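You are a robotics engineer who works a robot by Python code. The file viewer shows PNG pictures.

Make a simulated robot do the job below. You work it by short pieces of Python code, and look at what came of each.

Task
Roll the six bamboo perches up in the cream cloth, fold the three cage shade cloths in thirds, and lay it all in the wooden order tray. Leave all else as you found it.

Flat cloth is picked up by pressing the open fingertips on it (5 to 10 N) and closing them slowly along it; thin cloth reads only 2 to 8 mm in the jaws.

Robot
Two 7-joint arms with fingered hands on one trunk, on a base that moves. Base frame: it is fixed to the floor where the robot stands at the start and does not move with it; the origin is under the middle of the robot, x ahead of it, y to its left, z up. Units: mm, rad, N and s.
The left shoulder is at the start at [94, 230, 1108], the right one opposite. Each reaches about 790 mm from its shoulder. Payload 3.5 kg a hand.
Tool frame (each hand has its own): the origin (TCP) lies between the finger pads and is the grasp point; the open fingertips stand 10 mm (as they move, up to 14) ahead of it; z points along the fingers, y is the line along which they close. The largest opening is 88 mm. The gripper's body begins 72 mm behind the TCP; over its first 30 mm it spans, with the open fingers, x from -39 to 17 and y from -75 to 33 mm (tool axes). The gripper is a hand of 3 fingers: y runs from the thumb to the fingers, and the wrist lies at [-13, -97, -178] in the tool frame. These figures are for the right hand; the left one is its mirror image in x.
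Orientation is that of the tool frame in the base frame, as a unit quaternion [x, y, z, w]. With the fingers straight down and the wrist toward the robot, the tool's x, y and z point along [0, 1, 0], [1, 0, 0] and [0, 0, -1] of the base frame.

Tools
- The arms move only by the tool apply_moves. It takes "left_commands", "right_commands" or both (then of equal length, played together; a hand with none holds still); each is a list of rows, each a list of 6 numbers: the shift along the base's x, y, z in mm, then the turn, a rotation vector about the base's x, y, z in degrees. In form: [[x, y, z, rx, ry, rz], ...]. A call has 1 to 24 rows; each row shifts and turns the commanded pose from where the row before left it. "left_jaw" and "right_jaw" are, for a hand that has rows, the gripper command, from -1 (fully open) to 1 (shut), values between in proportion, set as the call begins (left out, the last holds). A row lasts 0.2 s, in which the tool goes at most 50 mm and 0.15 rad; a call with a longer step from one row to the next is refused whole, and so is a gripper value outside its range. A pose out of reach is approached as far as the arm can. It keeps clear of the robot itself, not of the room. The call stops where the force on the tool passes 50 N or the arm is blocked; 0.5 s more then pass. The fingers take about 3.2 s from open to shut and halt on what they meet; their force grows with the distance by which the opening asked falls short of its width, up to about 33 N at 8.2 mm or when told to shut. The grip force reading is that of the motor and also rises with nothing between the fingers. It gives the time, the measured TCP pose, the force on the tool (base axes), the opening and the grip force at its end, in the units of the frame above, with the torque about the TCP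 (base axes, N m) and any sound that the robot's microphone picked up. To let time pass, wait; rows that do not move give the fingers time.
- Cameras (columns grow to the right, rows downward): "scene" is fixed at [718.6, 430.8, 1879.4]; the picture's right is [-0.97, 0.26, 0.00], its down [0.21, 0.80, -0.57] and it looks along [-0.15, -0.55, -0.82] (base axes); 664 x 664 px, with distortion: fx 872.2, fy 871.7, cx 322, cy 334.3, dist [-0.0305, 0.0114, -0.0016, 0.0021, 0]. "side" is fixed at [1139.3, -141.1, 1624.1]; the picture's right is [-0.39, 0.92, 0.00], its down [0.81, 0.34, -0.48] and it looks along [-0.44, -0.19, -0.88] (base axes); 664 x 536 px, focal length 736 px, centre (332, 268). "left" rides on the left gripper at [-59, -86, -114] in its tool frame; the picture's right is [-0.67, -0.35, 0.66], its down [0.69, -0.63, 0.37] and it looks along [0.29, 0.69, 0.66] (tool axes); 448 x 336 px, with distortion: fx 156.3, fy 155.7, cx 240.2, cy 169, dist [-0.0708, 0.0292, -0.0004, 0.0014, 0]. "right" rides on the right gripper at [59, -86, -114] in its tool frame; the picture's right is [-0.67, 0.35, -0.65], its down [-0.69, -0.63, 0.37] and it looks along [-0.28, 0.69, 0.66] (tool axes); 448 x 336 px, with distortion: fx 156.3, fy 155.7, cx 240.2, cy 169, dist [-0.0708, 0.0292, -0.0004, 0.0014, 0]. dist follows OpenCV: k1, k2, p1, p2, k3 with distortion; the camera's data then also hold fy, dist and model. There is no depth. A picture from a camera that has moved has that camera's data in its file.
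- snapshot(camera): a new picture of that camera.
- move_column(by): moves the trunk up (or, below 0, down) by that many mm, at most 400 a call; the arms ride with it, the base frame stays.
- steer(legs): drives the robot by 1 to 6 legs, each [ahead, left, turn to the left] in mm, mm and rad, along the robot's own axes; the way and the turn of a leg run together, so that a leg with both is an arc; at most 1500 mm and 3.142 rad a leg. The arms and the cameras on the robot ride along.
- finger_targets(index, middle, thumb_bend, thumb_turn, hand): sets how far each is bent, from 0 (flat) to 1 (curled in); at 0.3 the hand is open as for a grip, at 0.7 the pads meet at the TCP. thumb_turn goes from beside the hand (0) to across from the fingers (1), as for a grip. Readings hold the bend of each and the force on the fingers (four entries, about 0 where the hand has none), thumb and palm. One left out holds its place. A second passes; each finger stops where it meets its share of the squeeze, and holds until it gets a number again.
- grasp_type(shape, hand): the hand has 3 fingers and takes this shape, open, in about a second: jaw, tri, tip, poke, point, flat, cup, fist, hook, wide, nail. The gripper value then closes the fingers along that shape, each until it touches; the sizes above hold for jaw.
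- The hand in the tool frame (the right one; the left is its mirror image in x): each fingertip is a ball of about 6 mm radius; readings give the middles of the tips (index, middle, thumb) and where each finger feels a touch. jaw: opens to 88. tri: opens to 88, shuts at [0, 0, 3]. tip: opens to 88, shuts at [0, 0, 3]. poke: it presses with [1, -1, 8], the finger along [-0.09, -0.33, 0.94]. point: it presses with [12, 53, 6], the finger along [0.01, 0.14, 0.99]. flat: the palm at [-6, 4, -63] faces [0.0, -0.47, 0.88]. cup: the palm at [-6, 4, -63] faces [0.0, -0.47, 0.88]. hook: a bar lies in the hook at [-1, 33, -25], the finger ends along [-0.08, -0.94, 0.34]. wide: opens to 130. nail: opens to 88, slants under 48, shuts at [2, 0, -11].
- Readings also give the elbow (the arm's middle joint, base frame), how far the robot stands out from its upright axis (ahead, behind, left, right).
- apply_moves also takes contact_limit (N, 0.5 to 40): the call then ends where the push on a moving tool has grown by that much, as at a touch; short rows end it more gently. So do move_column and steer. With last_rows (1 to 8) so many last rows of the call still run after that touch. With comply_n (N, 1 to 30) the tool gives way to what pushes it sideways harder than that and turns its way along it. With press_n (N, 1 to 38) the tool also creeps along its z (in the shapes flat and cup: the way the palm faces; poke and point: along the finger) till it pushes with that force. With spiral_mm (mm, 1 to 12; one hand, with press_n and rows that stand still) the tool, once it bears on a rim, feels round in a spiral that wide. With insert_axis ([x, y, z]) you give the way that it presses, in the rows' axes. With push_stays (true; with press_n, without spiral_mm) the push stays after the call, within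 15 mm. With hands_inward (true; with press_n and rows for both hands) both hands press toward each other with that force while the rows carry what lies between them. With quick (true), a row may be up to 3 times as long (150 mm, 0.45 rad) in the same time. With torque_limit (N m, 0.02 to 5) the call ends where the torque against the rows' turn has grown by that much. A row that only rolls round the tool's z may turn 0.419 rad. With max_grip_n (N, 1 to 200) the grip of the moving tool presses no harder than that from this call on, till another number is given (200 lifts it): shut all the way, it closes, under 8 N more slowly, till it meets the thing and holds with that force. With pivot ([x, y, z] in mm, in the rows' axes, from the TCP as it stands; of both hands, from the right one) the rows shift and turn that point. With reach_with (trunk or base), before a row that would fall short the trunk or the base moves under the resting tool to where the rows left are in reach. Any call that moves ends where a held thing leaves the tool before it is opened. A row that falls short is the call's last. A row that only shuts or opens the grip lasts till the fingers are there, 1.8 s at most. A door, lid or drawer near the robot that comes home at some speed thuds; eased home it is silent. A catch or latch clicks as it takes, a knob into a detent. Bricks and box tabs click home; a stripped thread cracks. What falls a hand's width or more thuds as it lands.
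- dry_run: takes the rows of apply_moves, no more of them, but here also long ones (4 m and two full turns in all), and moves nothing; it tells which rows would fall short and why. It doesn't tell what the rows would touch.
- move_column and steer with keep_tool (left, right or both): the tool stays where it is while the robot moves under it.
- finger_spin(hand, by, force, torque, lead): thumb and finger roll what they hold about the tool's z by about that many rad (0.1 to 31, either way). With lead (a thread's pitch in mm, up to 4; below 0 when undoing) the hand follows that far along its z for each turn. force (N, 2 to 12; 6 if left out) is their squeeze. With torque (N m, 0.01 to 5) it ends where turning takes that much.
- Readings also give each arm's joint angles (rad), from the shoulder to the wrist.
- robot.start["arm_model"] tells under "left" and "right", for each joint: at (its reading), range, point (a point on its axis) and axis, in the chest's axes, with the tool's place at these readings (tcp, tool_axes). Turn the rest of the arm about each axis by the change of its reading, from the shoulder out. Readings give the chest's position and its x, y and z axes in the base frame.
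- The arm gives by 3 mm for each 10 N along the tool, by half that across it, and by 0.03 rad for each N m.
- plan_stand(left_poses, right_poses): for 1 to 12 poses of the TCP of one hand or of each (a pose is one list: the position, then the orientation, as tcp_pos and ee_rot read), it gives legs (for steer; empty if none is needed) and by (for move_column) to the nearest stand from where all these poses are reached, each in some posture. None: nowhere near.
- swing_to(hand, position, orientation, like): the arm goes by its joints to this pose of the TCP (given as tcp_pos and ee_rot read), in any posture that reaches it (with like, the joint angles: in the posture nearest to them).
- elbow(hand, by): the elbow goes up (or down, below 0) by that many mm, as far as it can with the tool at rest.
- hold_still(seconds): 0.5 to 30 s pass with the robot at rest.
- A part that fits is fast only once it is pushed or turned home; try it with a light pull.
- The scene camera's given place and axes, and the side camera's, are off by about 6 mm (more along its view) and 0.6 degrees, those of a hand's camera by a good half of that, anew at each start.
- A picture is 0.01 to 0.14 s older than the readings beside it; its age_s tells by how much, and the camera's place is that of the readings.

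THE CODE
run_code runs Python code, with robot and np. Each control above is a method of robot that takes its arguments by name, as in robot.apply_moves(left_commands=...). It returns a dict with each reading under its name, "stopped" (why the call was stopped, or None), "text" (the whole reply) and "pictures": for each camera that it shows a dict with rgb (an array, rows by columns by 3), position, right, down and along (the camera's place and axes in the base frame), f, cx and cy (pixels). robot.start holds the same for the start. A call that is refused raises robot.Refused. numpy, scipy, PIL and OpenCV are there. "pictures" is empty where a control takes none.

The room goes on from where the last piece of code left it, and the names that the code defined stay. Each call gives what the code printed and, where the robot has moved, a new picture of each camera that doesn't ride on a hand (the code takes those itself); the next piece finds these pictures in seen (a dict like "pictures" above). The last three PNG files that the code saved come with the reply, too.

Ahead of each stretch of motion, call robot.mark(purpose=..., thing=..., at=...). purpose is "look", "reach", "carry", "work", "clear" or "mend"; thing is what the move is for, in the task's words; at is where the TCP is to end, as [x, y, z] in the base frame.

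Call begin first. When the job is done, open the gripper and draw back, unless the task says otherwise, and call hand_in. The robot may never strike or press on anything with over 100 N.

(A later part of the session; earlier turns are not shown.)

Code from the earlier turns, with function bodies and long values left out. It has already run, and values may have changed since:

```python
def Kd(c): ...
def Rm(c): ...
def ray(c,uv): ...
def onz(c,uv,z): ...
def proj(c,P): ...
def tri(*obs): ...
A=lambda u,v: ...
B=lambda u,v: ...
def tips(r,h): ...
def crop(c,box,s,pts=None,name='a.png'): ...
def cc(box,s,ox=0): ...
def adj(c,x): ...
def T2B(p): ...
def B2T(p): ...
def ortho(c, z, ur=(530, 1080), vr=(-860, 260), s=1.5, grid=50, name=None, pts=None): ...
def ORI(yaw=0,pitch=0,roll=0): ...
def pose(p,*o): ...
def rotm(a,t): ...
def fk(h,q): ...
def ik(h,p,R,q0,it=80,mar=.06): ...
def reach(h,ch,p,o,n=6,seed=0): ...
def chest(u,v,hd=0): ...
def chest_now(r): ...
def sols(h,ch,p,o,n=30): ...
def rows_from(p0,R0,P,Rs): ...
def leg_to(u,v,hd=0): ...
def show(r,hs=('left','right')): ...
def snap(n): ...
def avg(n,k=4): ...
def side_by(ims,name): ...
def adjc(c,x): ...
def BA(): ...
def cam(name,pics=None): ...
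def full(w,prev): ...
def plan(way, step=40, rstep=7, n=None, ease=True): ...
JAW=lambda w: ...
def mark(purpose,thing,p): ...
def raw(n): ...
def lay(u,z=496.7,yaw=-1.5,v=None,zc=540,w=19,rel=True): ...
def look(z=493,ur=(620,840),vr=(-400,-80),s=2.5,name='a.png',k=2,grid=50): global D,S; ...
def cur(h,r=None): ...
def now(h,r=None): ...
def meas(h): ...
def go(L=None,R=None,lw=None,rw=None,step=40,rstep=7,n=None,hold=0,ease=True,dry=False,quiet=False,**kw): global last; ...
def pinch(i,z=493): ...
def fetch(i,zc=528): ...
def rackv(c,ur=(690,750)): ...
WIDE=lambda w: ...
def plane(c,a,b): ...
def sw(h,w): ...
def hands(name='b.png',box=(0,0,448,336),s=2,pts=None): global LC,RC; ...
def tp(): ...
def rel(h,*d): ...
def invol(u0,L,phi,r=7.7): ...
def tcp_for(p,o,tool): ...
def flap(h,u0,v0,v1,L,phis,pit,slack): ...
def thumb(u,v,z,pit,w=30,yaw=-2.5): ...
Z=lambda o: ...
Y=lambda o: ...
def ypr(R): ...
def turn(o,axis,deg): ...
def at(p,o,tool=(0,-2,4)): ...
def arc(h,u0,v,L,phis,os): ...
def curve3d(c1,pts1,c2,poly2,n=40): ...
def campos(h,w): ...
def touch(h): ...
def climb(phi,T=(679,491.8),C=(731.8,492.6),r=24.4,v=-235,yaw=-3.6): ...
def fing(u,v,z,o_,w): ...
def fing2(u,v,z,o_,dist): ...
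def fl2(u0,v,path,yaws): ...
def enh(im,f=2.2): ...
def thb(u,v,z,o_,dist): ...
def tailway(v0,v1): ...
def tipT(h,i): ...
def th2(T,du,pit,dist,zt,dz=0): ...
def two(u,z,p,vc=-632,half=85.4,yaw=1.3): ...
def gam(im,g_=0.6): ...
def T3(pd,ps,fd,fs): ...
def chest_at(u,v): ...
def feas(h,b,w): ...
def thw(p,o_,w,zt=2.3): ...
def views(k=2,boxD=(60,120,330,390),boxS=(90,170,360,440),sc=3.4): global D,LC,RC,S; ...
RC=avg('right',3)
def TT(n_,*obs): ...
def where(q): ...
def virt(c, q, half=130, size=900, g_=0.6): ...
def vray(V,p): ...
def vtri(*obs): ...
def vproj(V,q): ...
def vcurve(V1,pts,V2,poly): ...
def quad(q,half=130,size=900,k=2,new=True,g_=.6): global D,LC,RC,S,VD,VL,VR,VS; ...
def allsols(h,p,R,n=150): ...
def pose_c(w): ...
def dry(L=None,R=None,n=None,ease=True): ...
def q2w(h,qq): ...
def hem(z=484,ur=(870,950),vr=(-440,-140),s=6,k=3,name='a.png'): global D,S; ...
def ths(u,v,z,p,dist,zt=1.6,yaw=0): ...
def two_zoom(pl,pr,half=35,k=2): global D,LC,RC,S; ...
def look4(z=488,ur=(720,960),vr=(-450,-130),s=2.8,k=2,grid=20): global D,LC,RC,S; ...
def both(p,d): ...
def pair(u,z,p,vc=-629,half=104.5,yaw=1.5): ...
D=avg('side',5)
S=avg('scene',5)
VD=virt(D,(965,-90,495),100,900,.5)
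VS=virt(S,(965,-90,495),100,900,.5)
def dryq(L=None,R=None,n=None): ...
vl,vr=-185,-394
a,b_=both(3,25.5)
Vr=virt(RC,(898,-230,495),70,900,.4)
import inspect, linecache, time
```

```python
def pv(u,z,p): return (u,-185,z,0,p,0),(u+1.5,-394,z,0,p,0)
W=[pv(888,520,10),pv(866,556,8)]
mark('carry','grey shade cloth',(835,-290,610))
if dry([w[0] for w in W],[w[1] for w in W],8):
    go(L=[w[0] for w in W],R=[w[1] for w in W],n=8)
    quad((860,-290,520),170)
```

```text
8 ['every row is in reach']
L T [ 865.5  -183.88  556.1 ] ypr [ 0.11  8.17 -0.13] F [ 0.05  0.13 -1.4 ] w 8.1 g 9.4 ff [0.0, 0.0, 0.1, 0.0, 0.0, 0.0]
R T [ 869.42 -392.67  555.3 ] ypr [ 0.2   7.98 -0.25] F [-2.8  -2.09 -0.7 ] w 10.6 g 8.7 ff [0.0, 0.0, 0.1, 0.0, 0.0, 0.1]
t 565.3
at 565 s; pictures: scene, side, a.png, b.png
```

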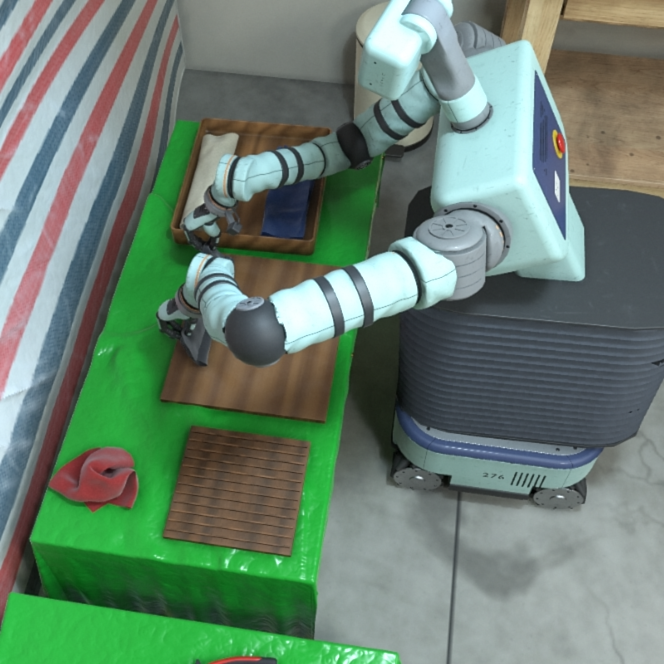

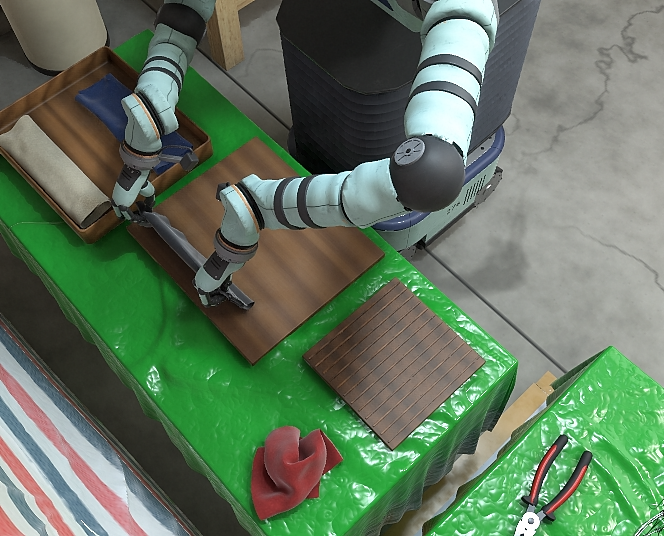

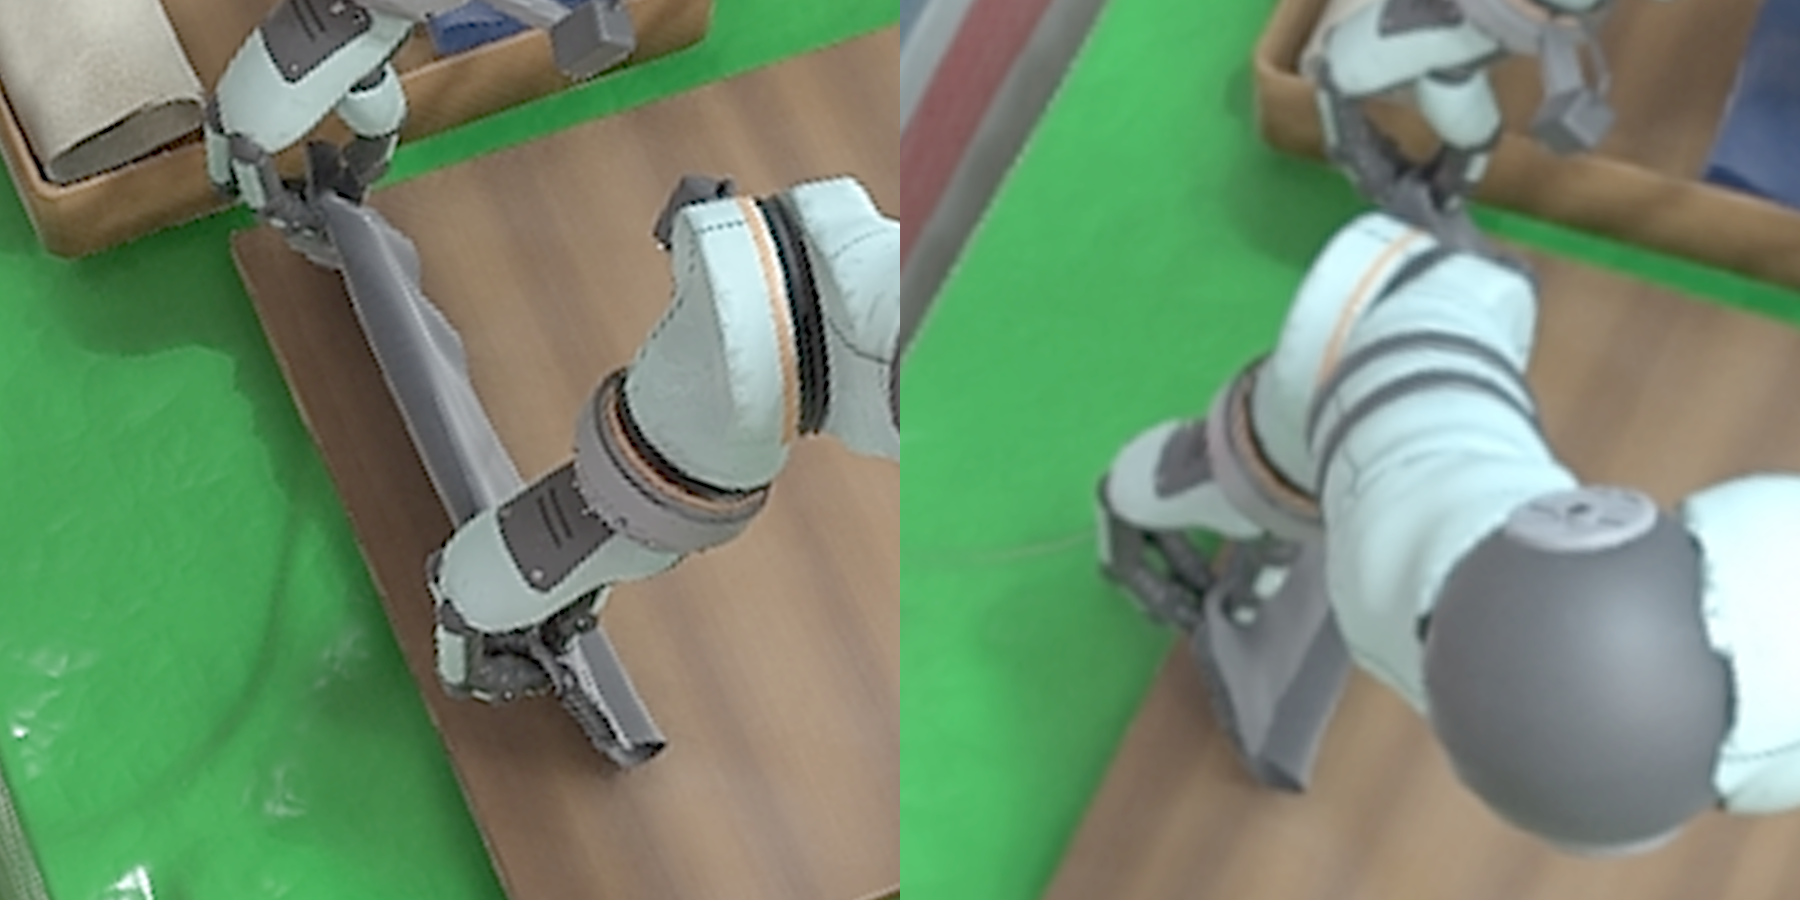

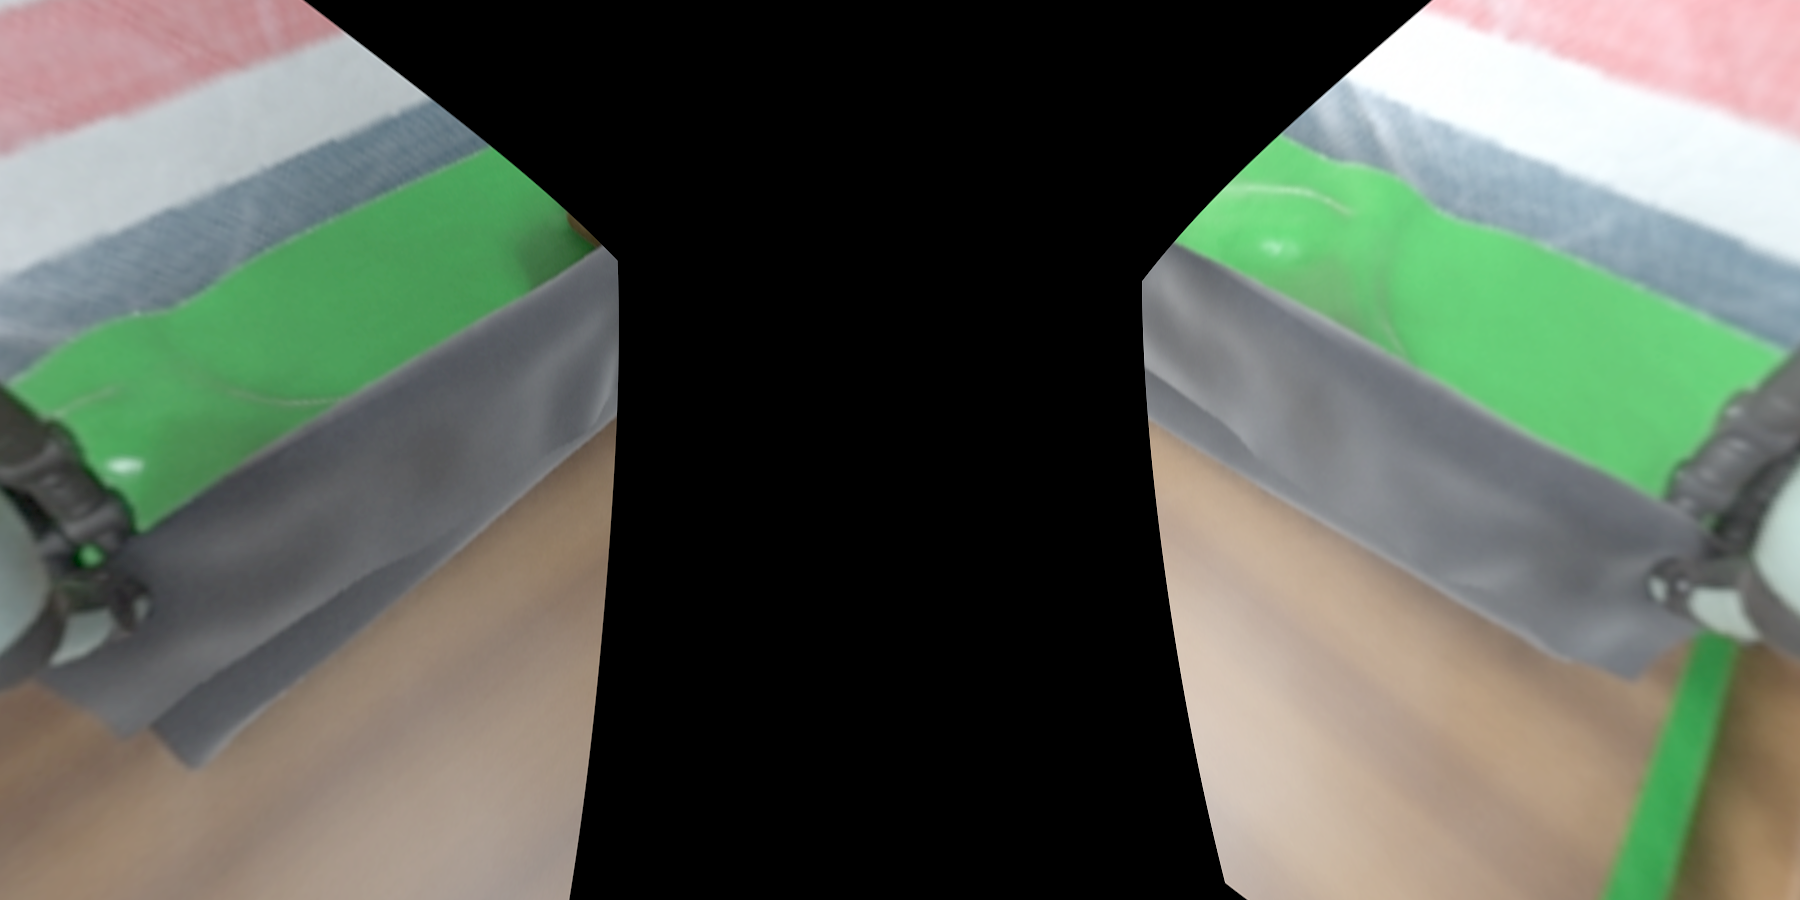

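```python
quad((858,-165,520),60,k=4)
```

```text
at 565 s; pictures: a.png, b.png
```

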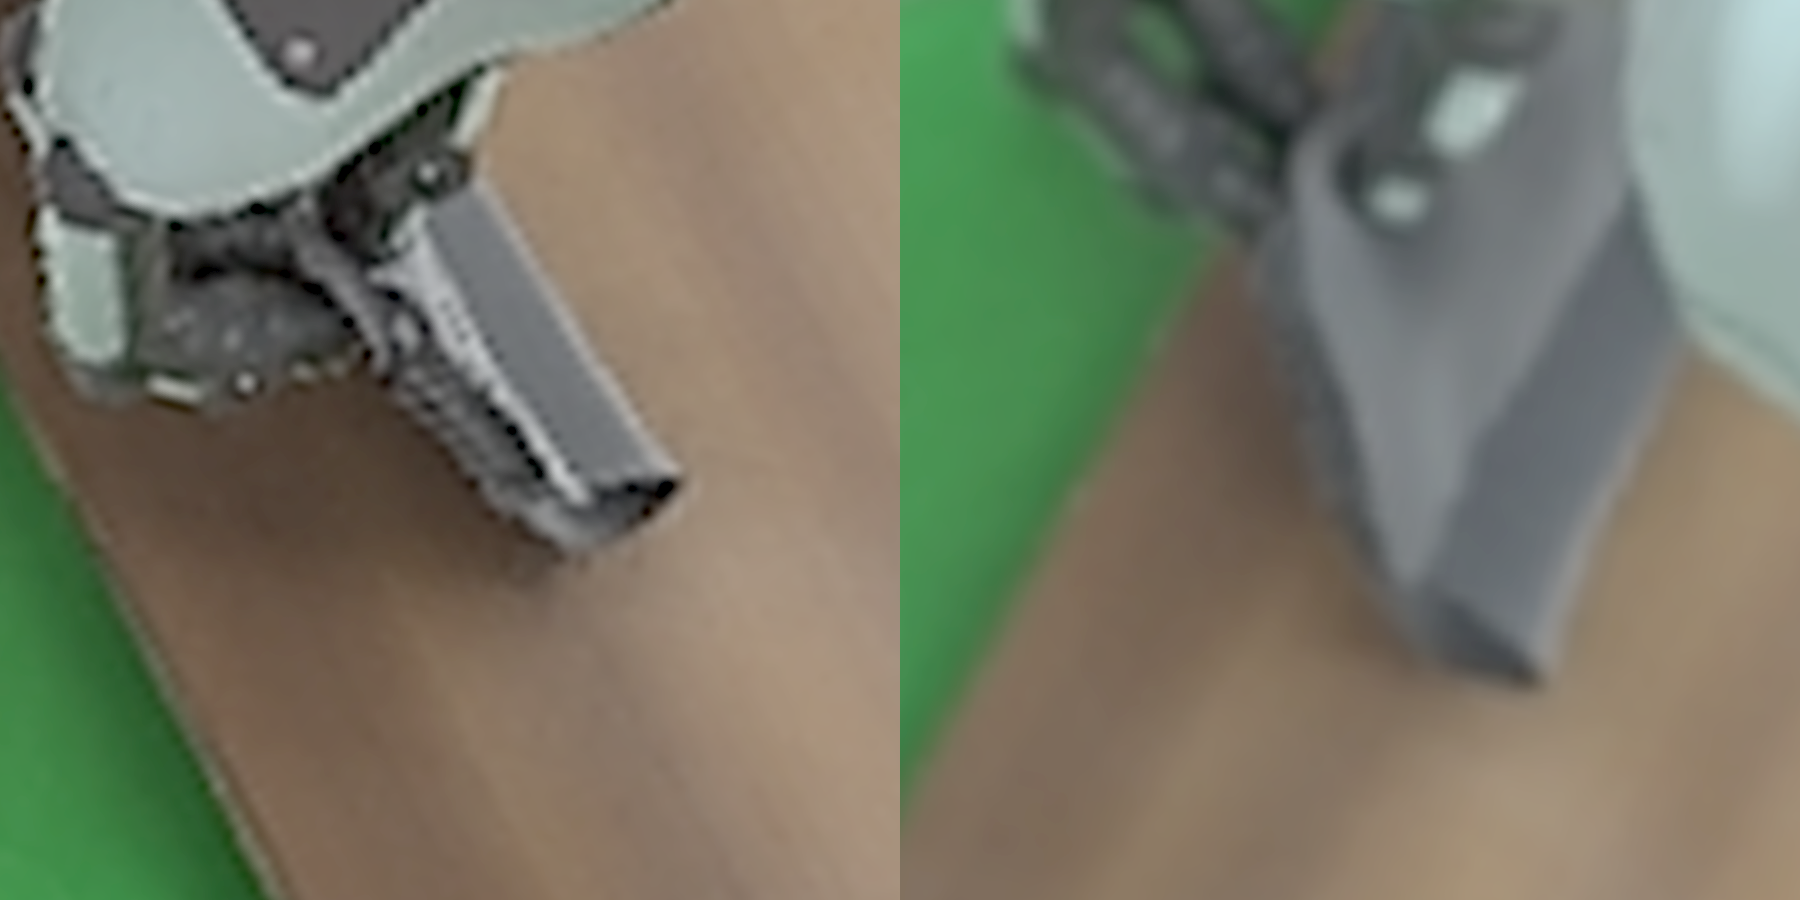

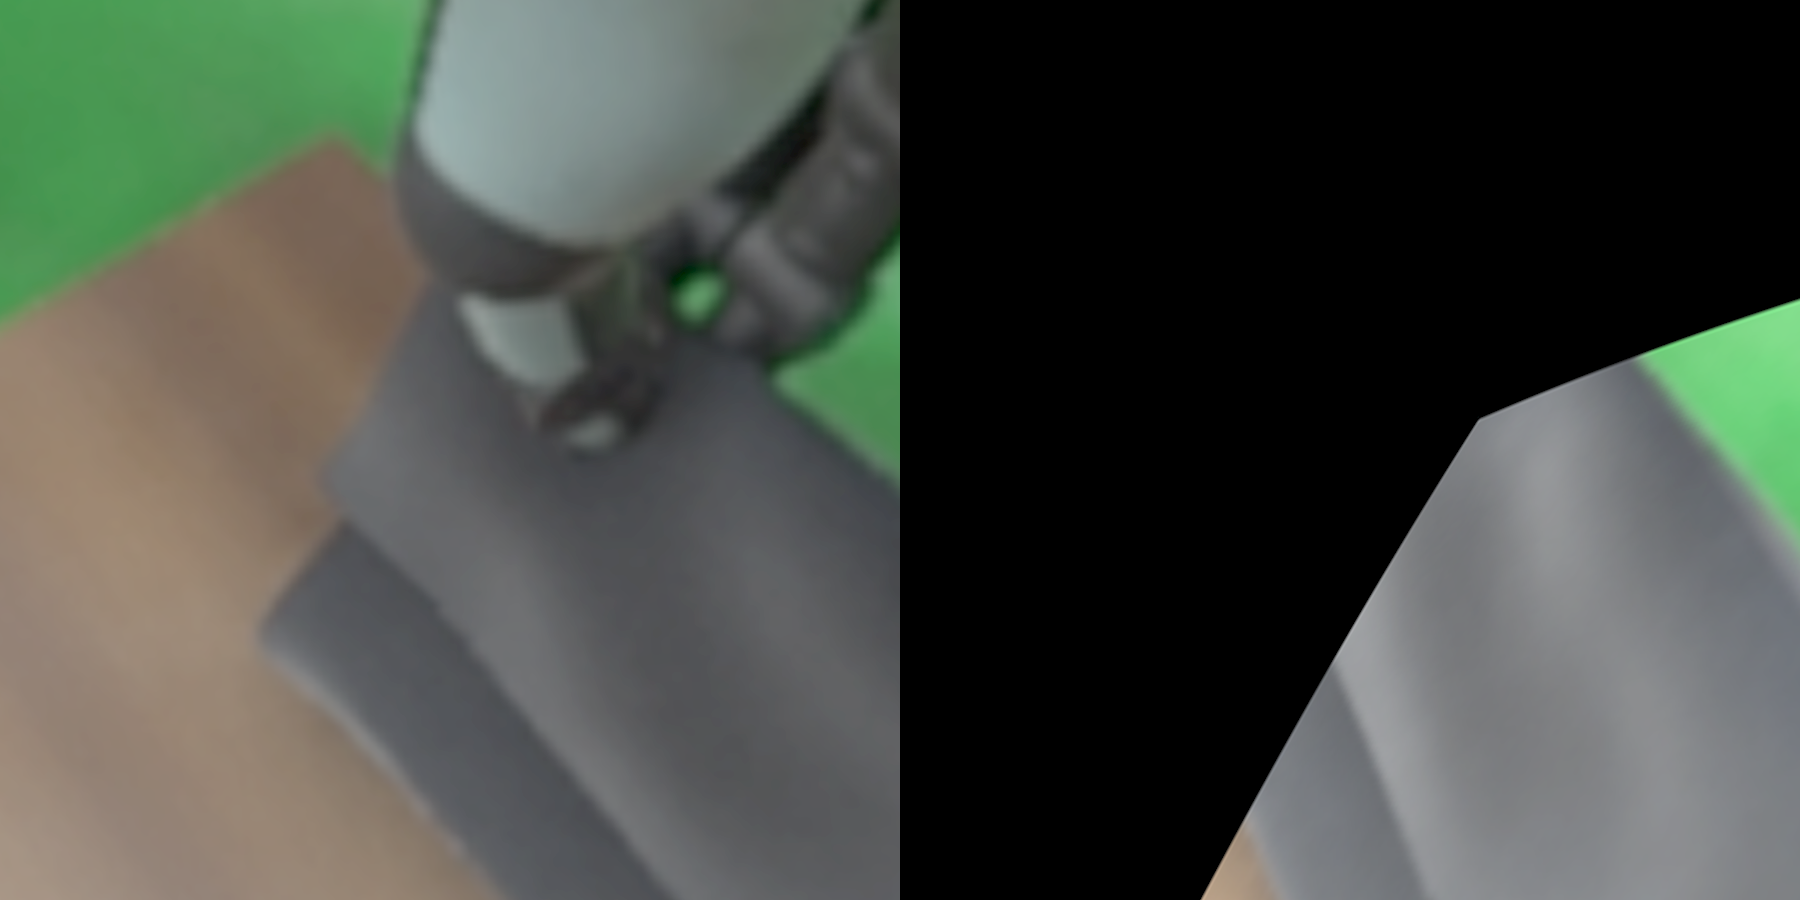

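```python
print('fold',vtri((VD,(682,480)),(VS,(645,680)),(VL,(258,635))))
print('flap',vtri((VD,(588,497)),(VS,(510,600)),(VL,(320,480))))
print('base bend',vtri((VD,(575,552)),(VS,(525,655))))
print('top fold end',vtri((VD,(380,360)),(VS,(405,230))))
print('back edge',vtri((VD,(385,385)),(VS,(352,270))))
quad((858,-400,520),60,k=4)
```

```text
fold (array([ 826.4, -158.7,  493. ]), [0.7, 0.4, 0.8])
flap (array([ 843.5, -153.2,  511.3]), [1.4, 1.4, 0.8])
base bend (array([ 843.2, -156.5,  491. ]), [0.0, 0.0])
top fold end (array([ 867.5, -167. ,  558.5]), [3.3, 3.3])
back edge (array([ 870.1, -159.6,  561. ]), [0.7, 0.7])
at 565 s; pictures: a.png, b.png
```

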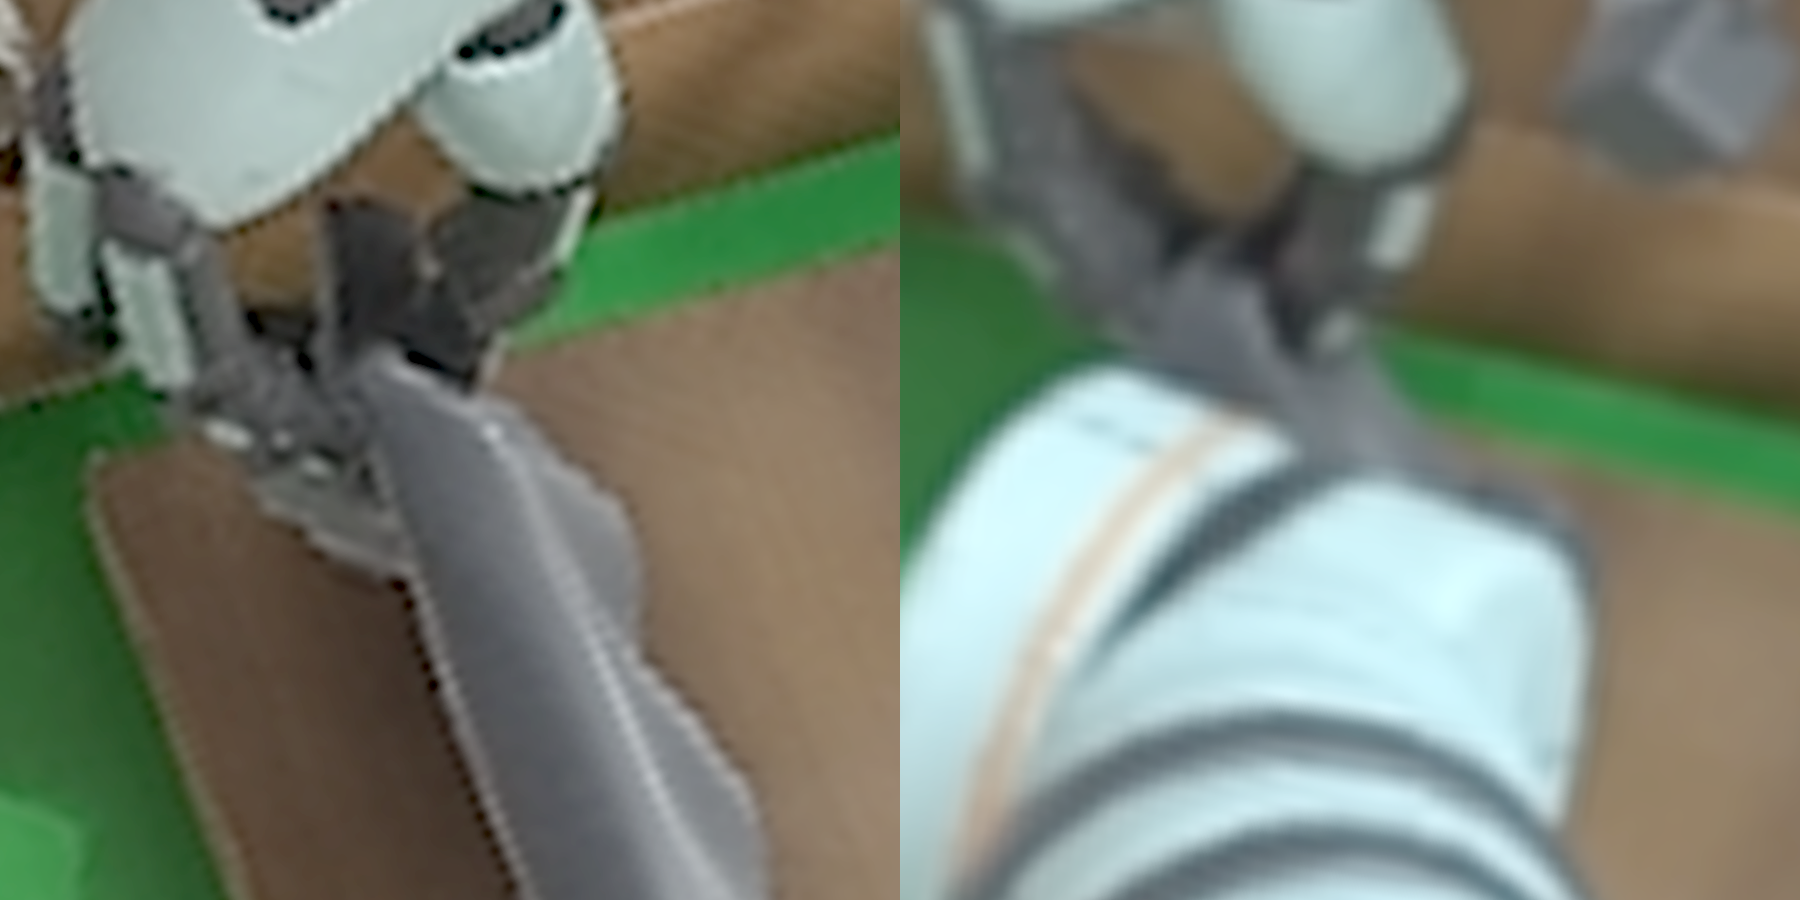

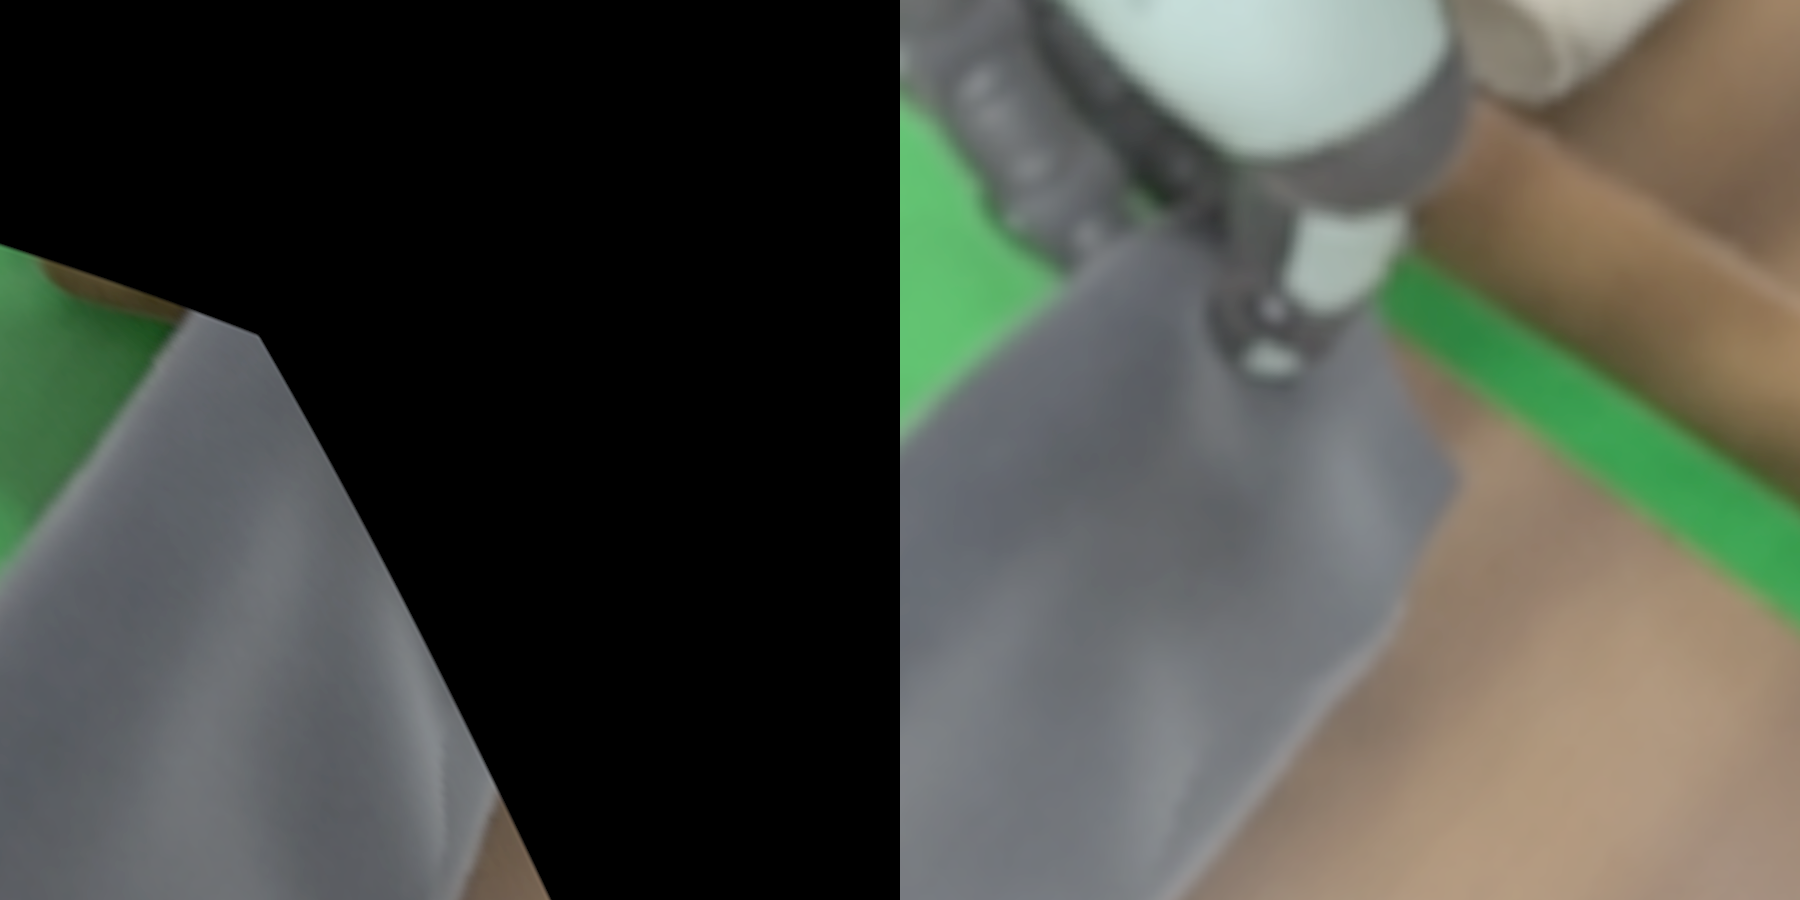

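```python
W=[pv(850,578,6)]
go(L=[w[0] for w in W],R=[w[1] for w in W],n=4)
quad((845,-165,530),70,k=4)
```

```text
L T [ 849.73 -183.24  577.5 ] ypr [0.07 5.92 0.18] F [-0.3  -0.57 -1.4 ] w 8.1 g 9.2 ff [0.0, 0.0, 0.1, 0.0, 0.1, 0.0]
R T [ 853.39 -392.69  577.6 ] ypr [0.32 5.98 0.09] F [-1.69 -0.63  0.2 ] w 10.6 g 9.2 ff [0.0, 0.1, 0.0, 0.0, 0.0, 0.0]
t 566.8
at 567 s; pictures: scene, side, a.png, b.png
```

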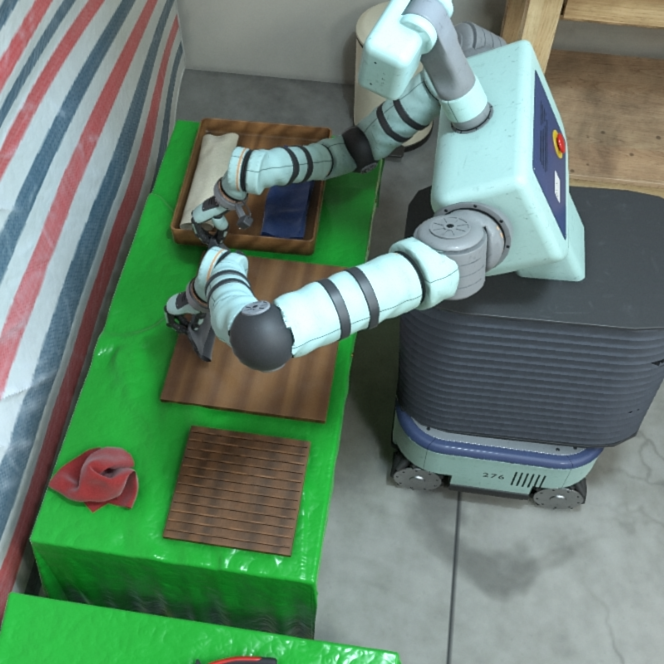

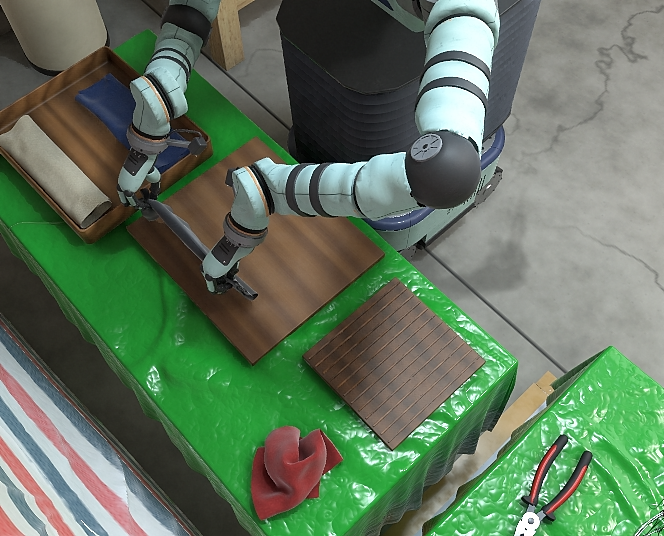

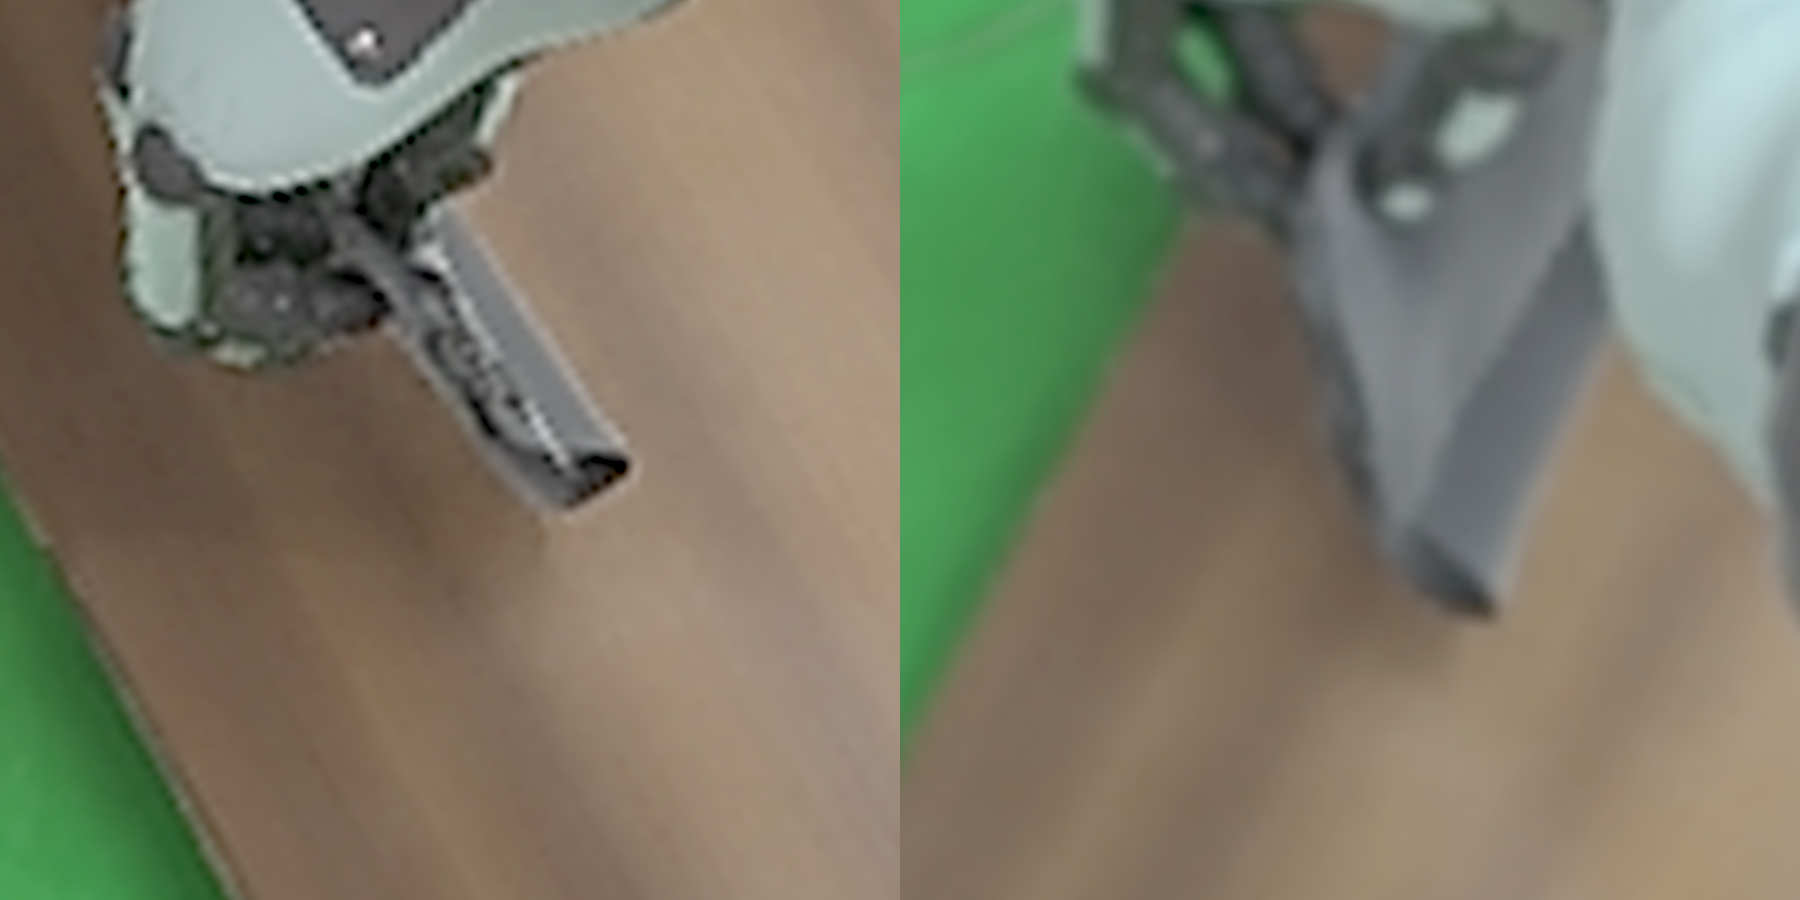

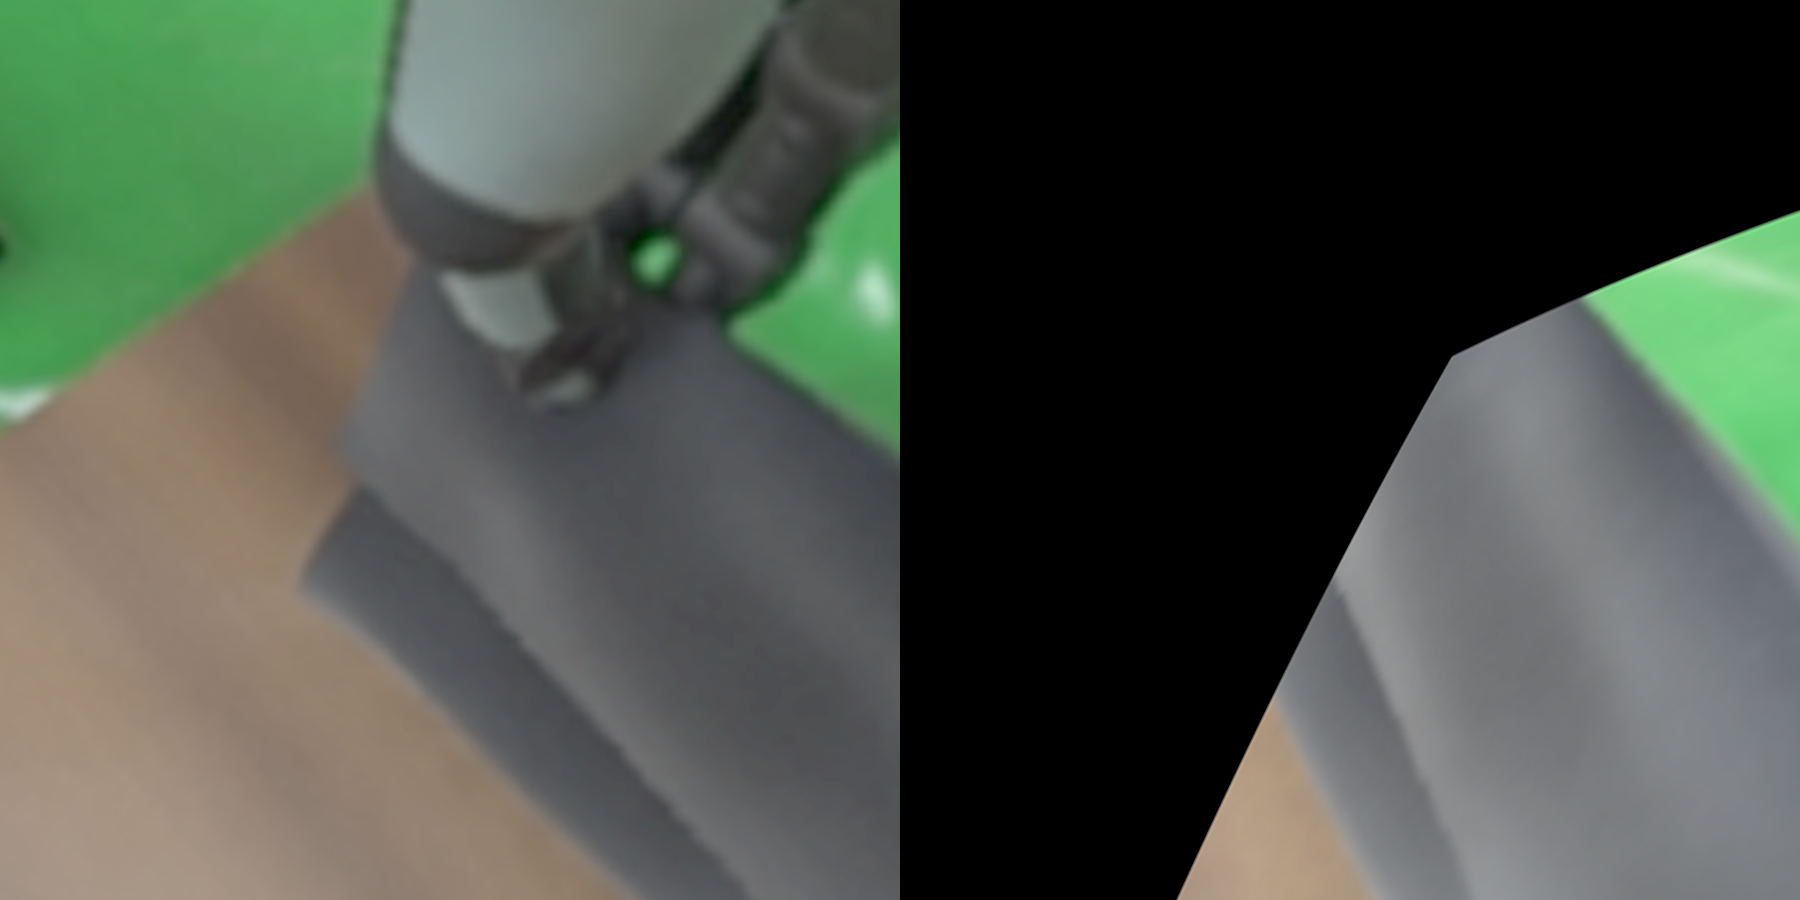

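```python
side_by([gam(ortho(c,492,(660,1000),(-820,-440),2.3,20),.7) for c in(S,D)],'a.png')
quad((850,-290,540),170,new=False)
side_by([gam(ortho(c,492,(660,1000),(-820,-440),2.3,20),.7) for c in(S,D)],'a.png')
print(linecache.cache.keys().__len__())
import re
ks=sorted([k for k in linecache.cache if re.match(r'code\d+',k)],key=lambda s:int(s[4:]))
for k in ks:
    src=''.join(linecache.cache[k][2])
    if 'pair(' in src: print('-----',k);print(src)
```

```text
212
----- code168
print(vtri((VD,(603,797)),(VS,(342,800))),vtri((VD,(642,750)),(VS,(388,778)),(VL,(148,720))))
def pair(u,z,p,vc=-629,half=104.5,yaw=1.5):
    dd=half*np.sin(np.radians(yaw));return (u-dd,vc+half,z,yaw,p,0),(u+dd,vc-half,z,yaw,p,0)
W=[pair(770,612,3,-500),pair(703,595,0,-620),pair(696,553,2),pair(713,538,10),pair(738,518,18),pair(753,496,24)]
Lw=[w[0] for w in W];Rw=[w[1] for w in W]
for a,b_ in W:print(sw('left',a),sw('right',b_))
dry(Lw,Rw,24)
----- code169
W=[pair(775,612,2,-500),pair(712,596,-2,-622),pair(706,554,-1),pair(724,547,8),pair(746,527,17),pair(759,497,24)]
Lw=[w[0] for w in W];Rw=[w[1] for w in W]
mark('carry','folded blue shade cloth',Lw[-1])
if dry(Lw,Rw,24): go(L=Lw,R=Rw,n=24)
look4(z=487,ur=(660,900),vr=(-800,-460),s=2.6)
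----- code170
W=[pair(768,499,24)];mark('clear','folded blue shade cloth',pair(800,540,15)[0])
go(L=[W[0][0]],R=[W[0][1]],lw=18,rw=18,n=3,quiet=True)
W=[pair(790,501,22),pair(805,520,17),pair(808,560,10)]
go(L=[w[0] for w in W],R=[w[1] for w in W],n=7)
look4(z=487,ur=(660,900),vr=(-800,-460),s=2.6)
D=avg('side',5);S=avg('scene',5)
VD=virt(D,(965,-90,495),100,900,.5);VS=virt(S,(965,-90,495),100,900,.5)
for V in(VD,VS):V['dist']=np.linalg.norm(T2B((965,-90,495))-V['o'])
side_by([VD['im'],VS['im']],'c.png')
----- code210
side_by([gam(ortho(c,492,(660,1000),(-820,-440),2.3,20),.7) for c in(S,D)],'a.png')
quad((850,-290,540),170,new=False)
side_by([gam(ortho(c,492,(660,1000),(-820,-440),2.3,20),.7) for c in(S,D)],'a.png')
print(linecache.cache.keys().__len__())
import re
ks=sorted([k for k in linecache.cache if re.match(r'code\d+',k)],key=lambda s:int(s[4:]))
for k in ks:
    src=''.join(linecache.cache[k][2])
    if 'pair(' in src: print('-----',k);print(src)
at 567 s; pictures: b.png, a.png
```

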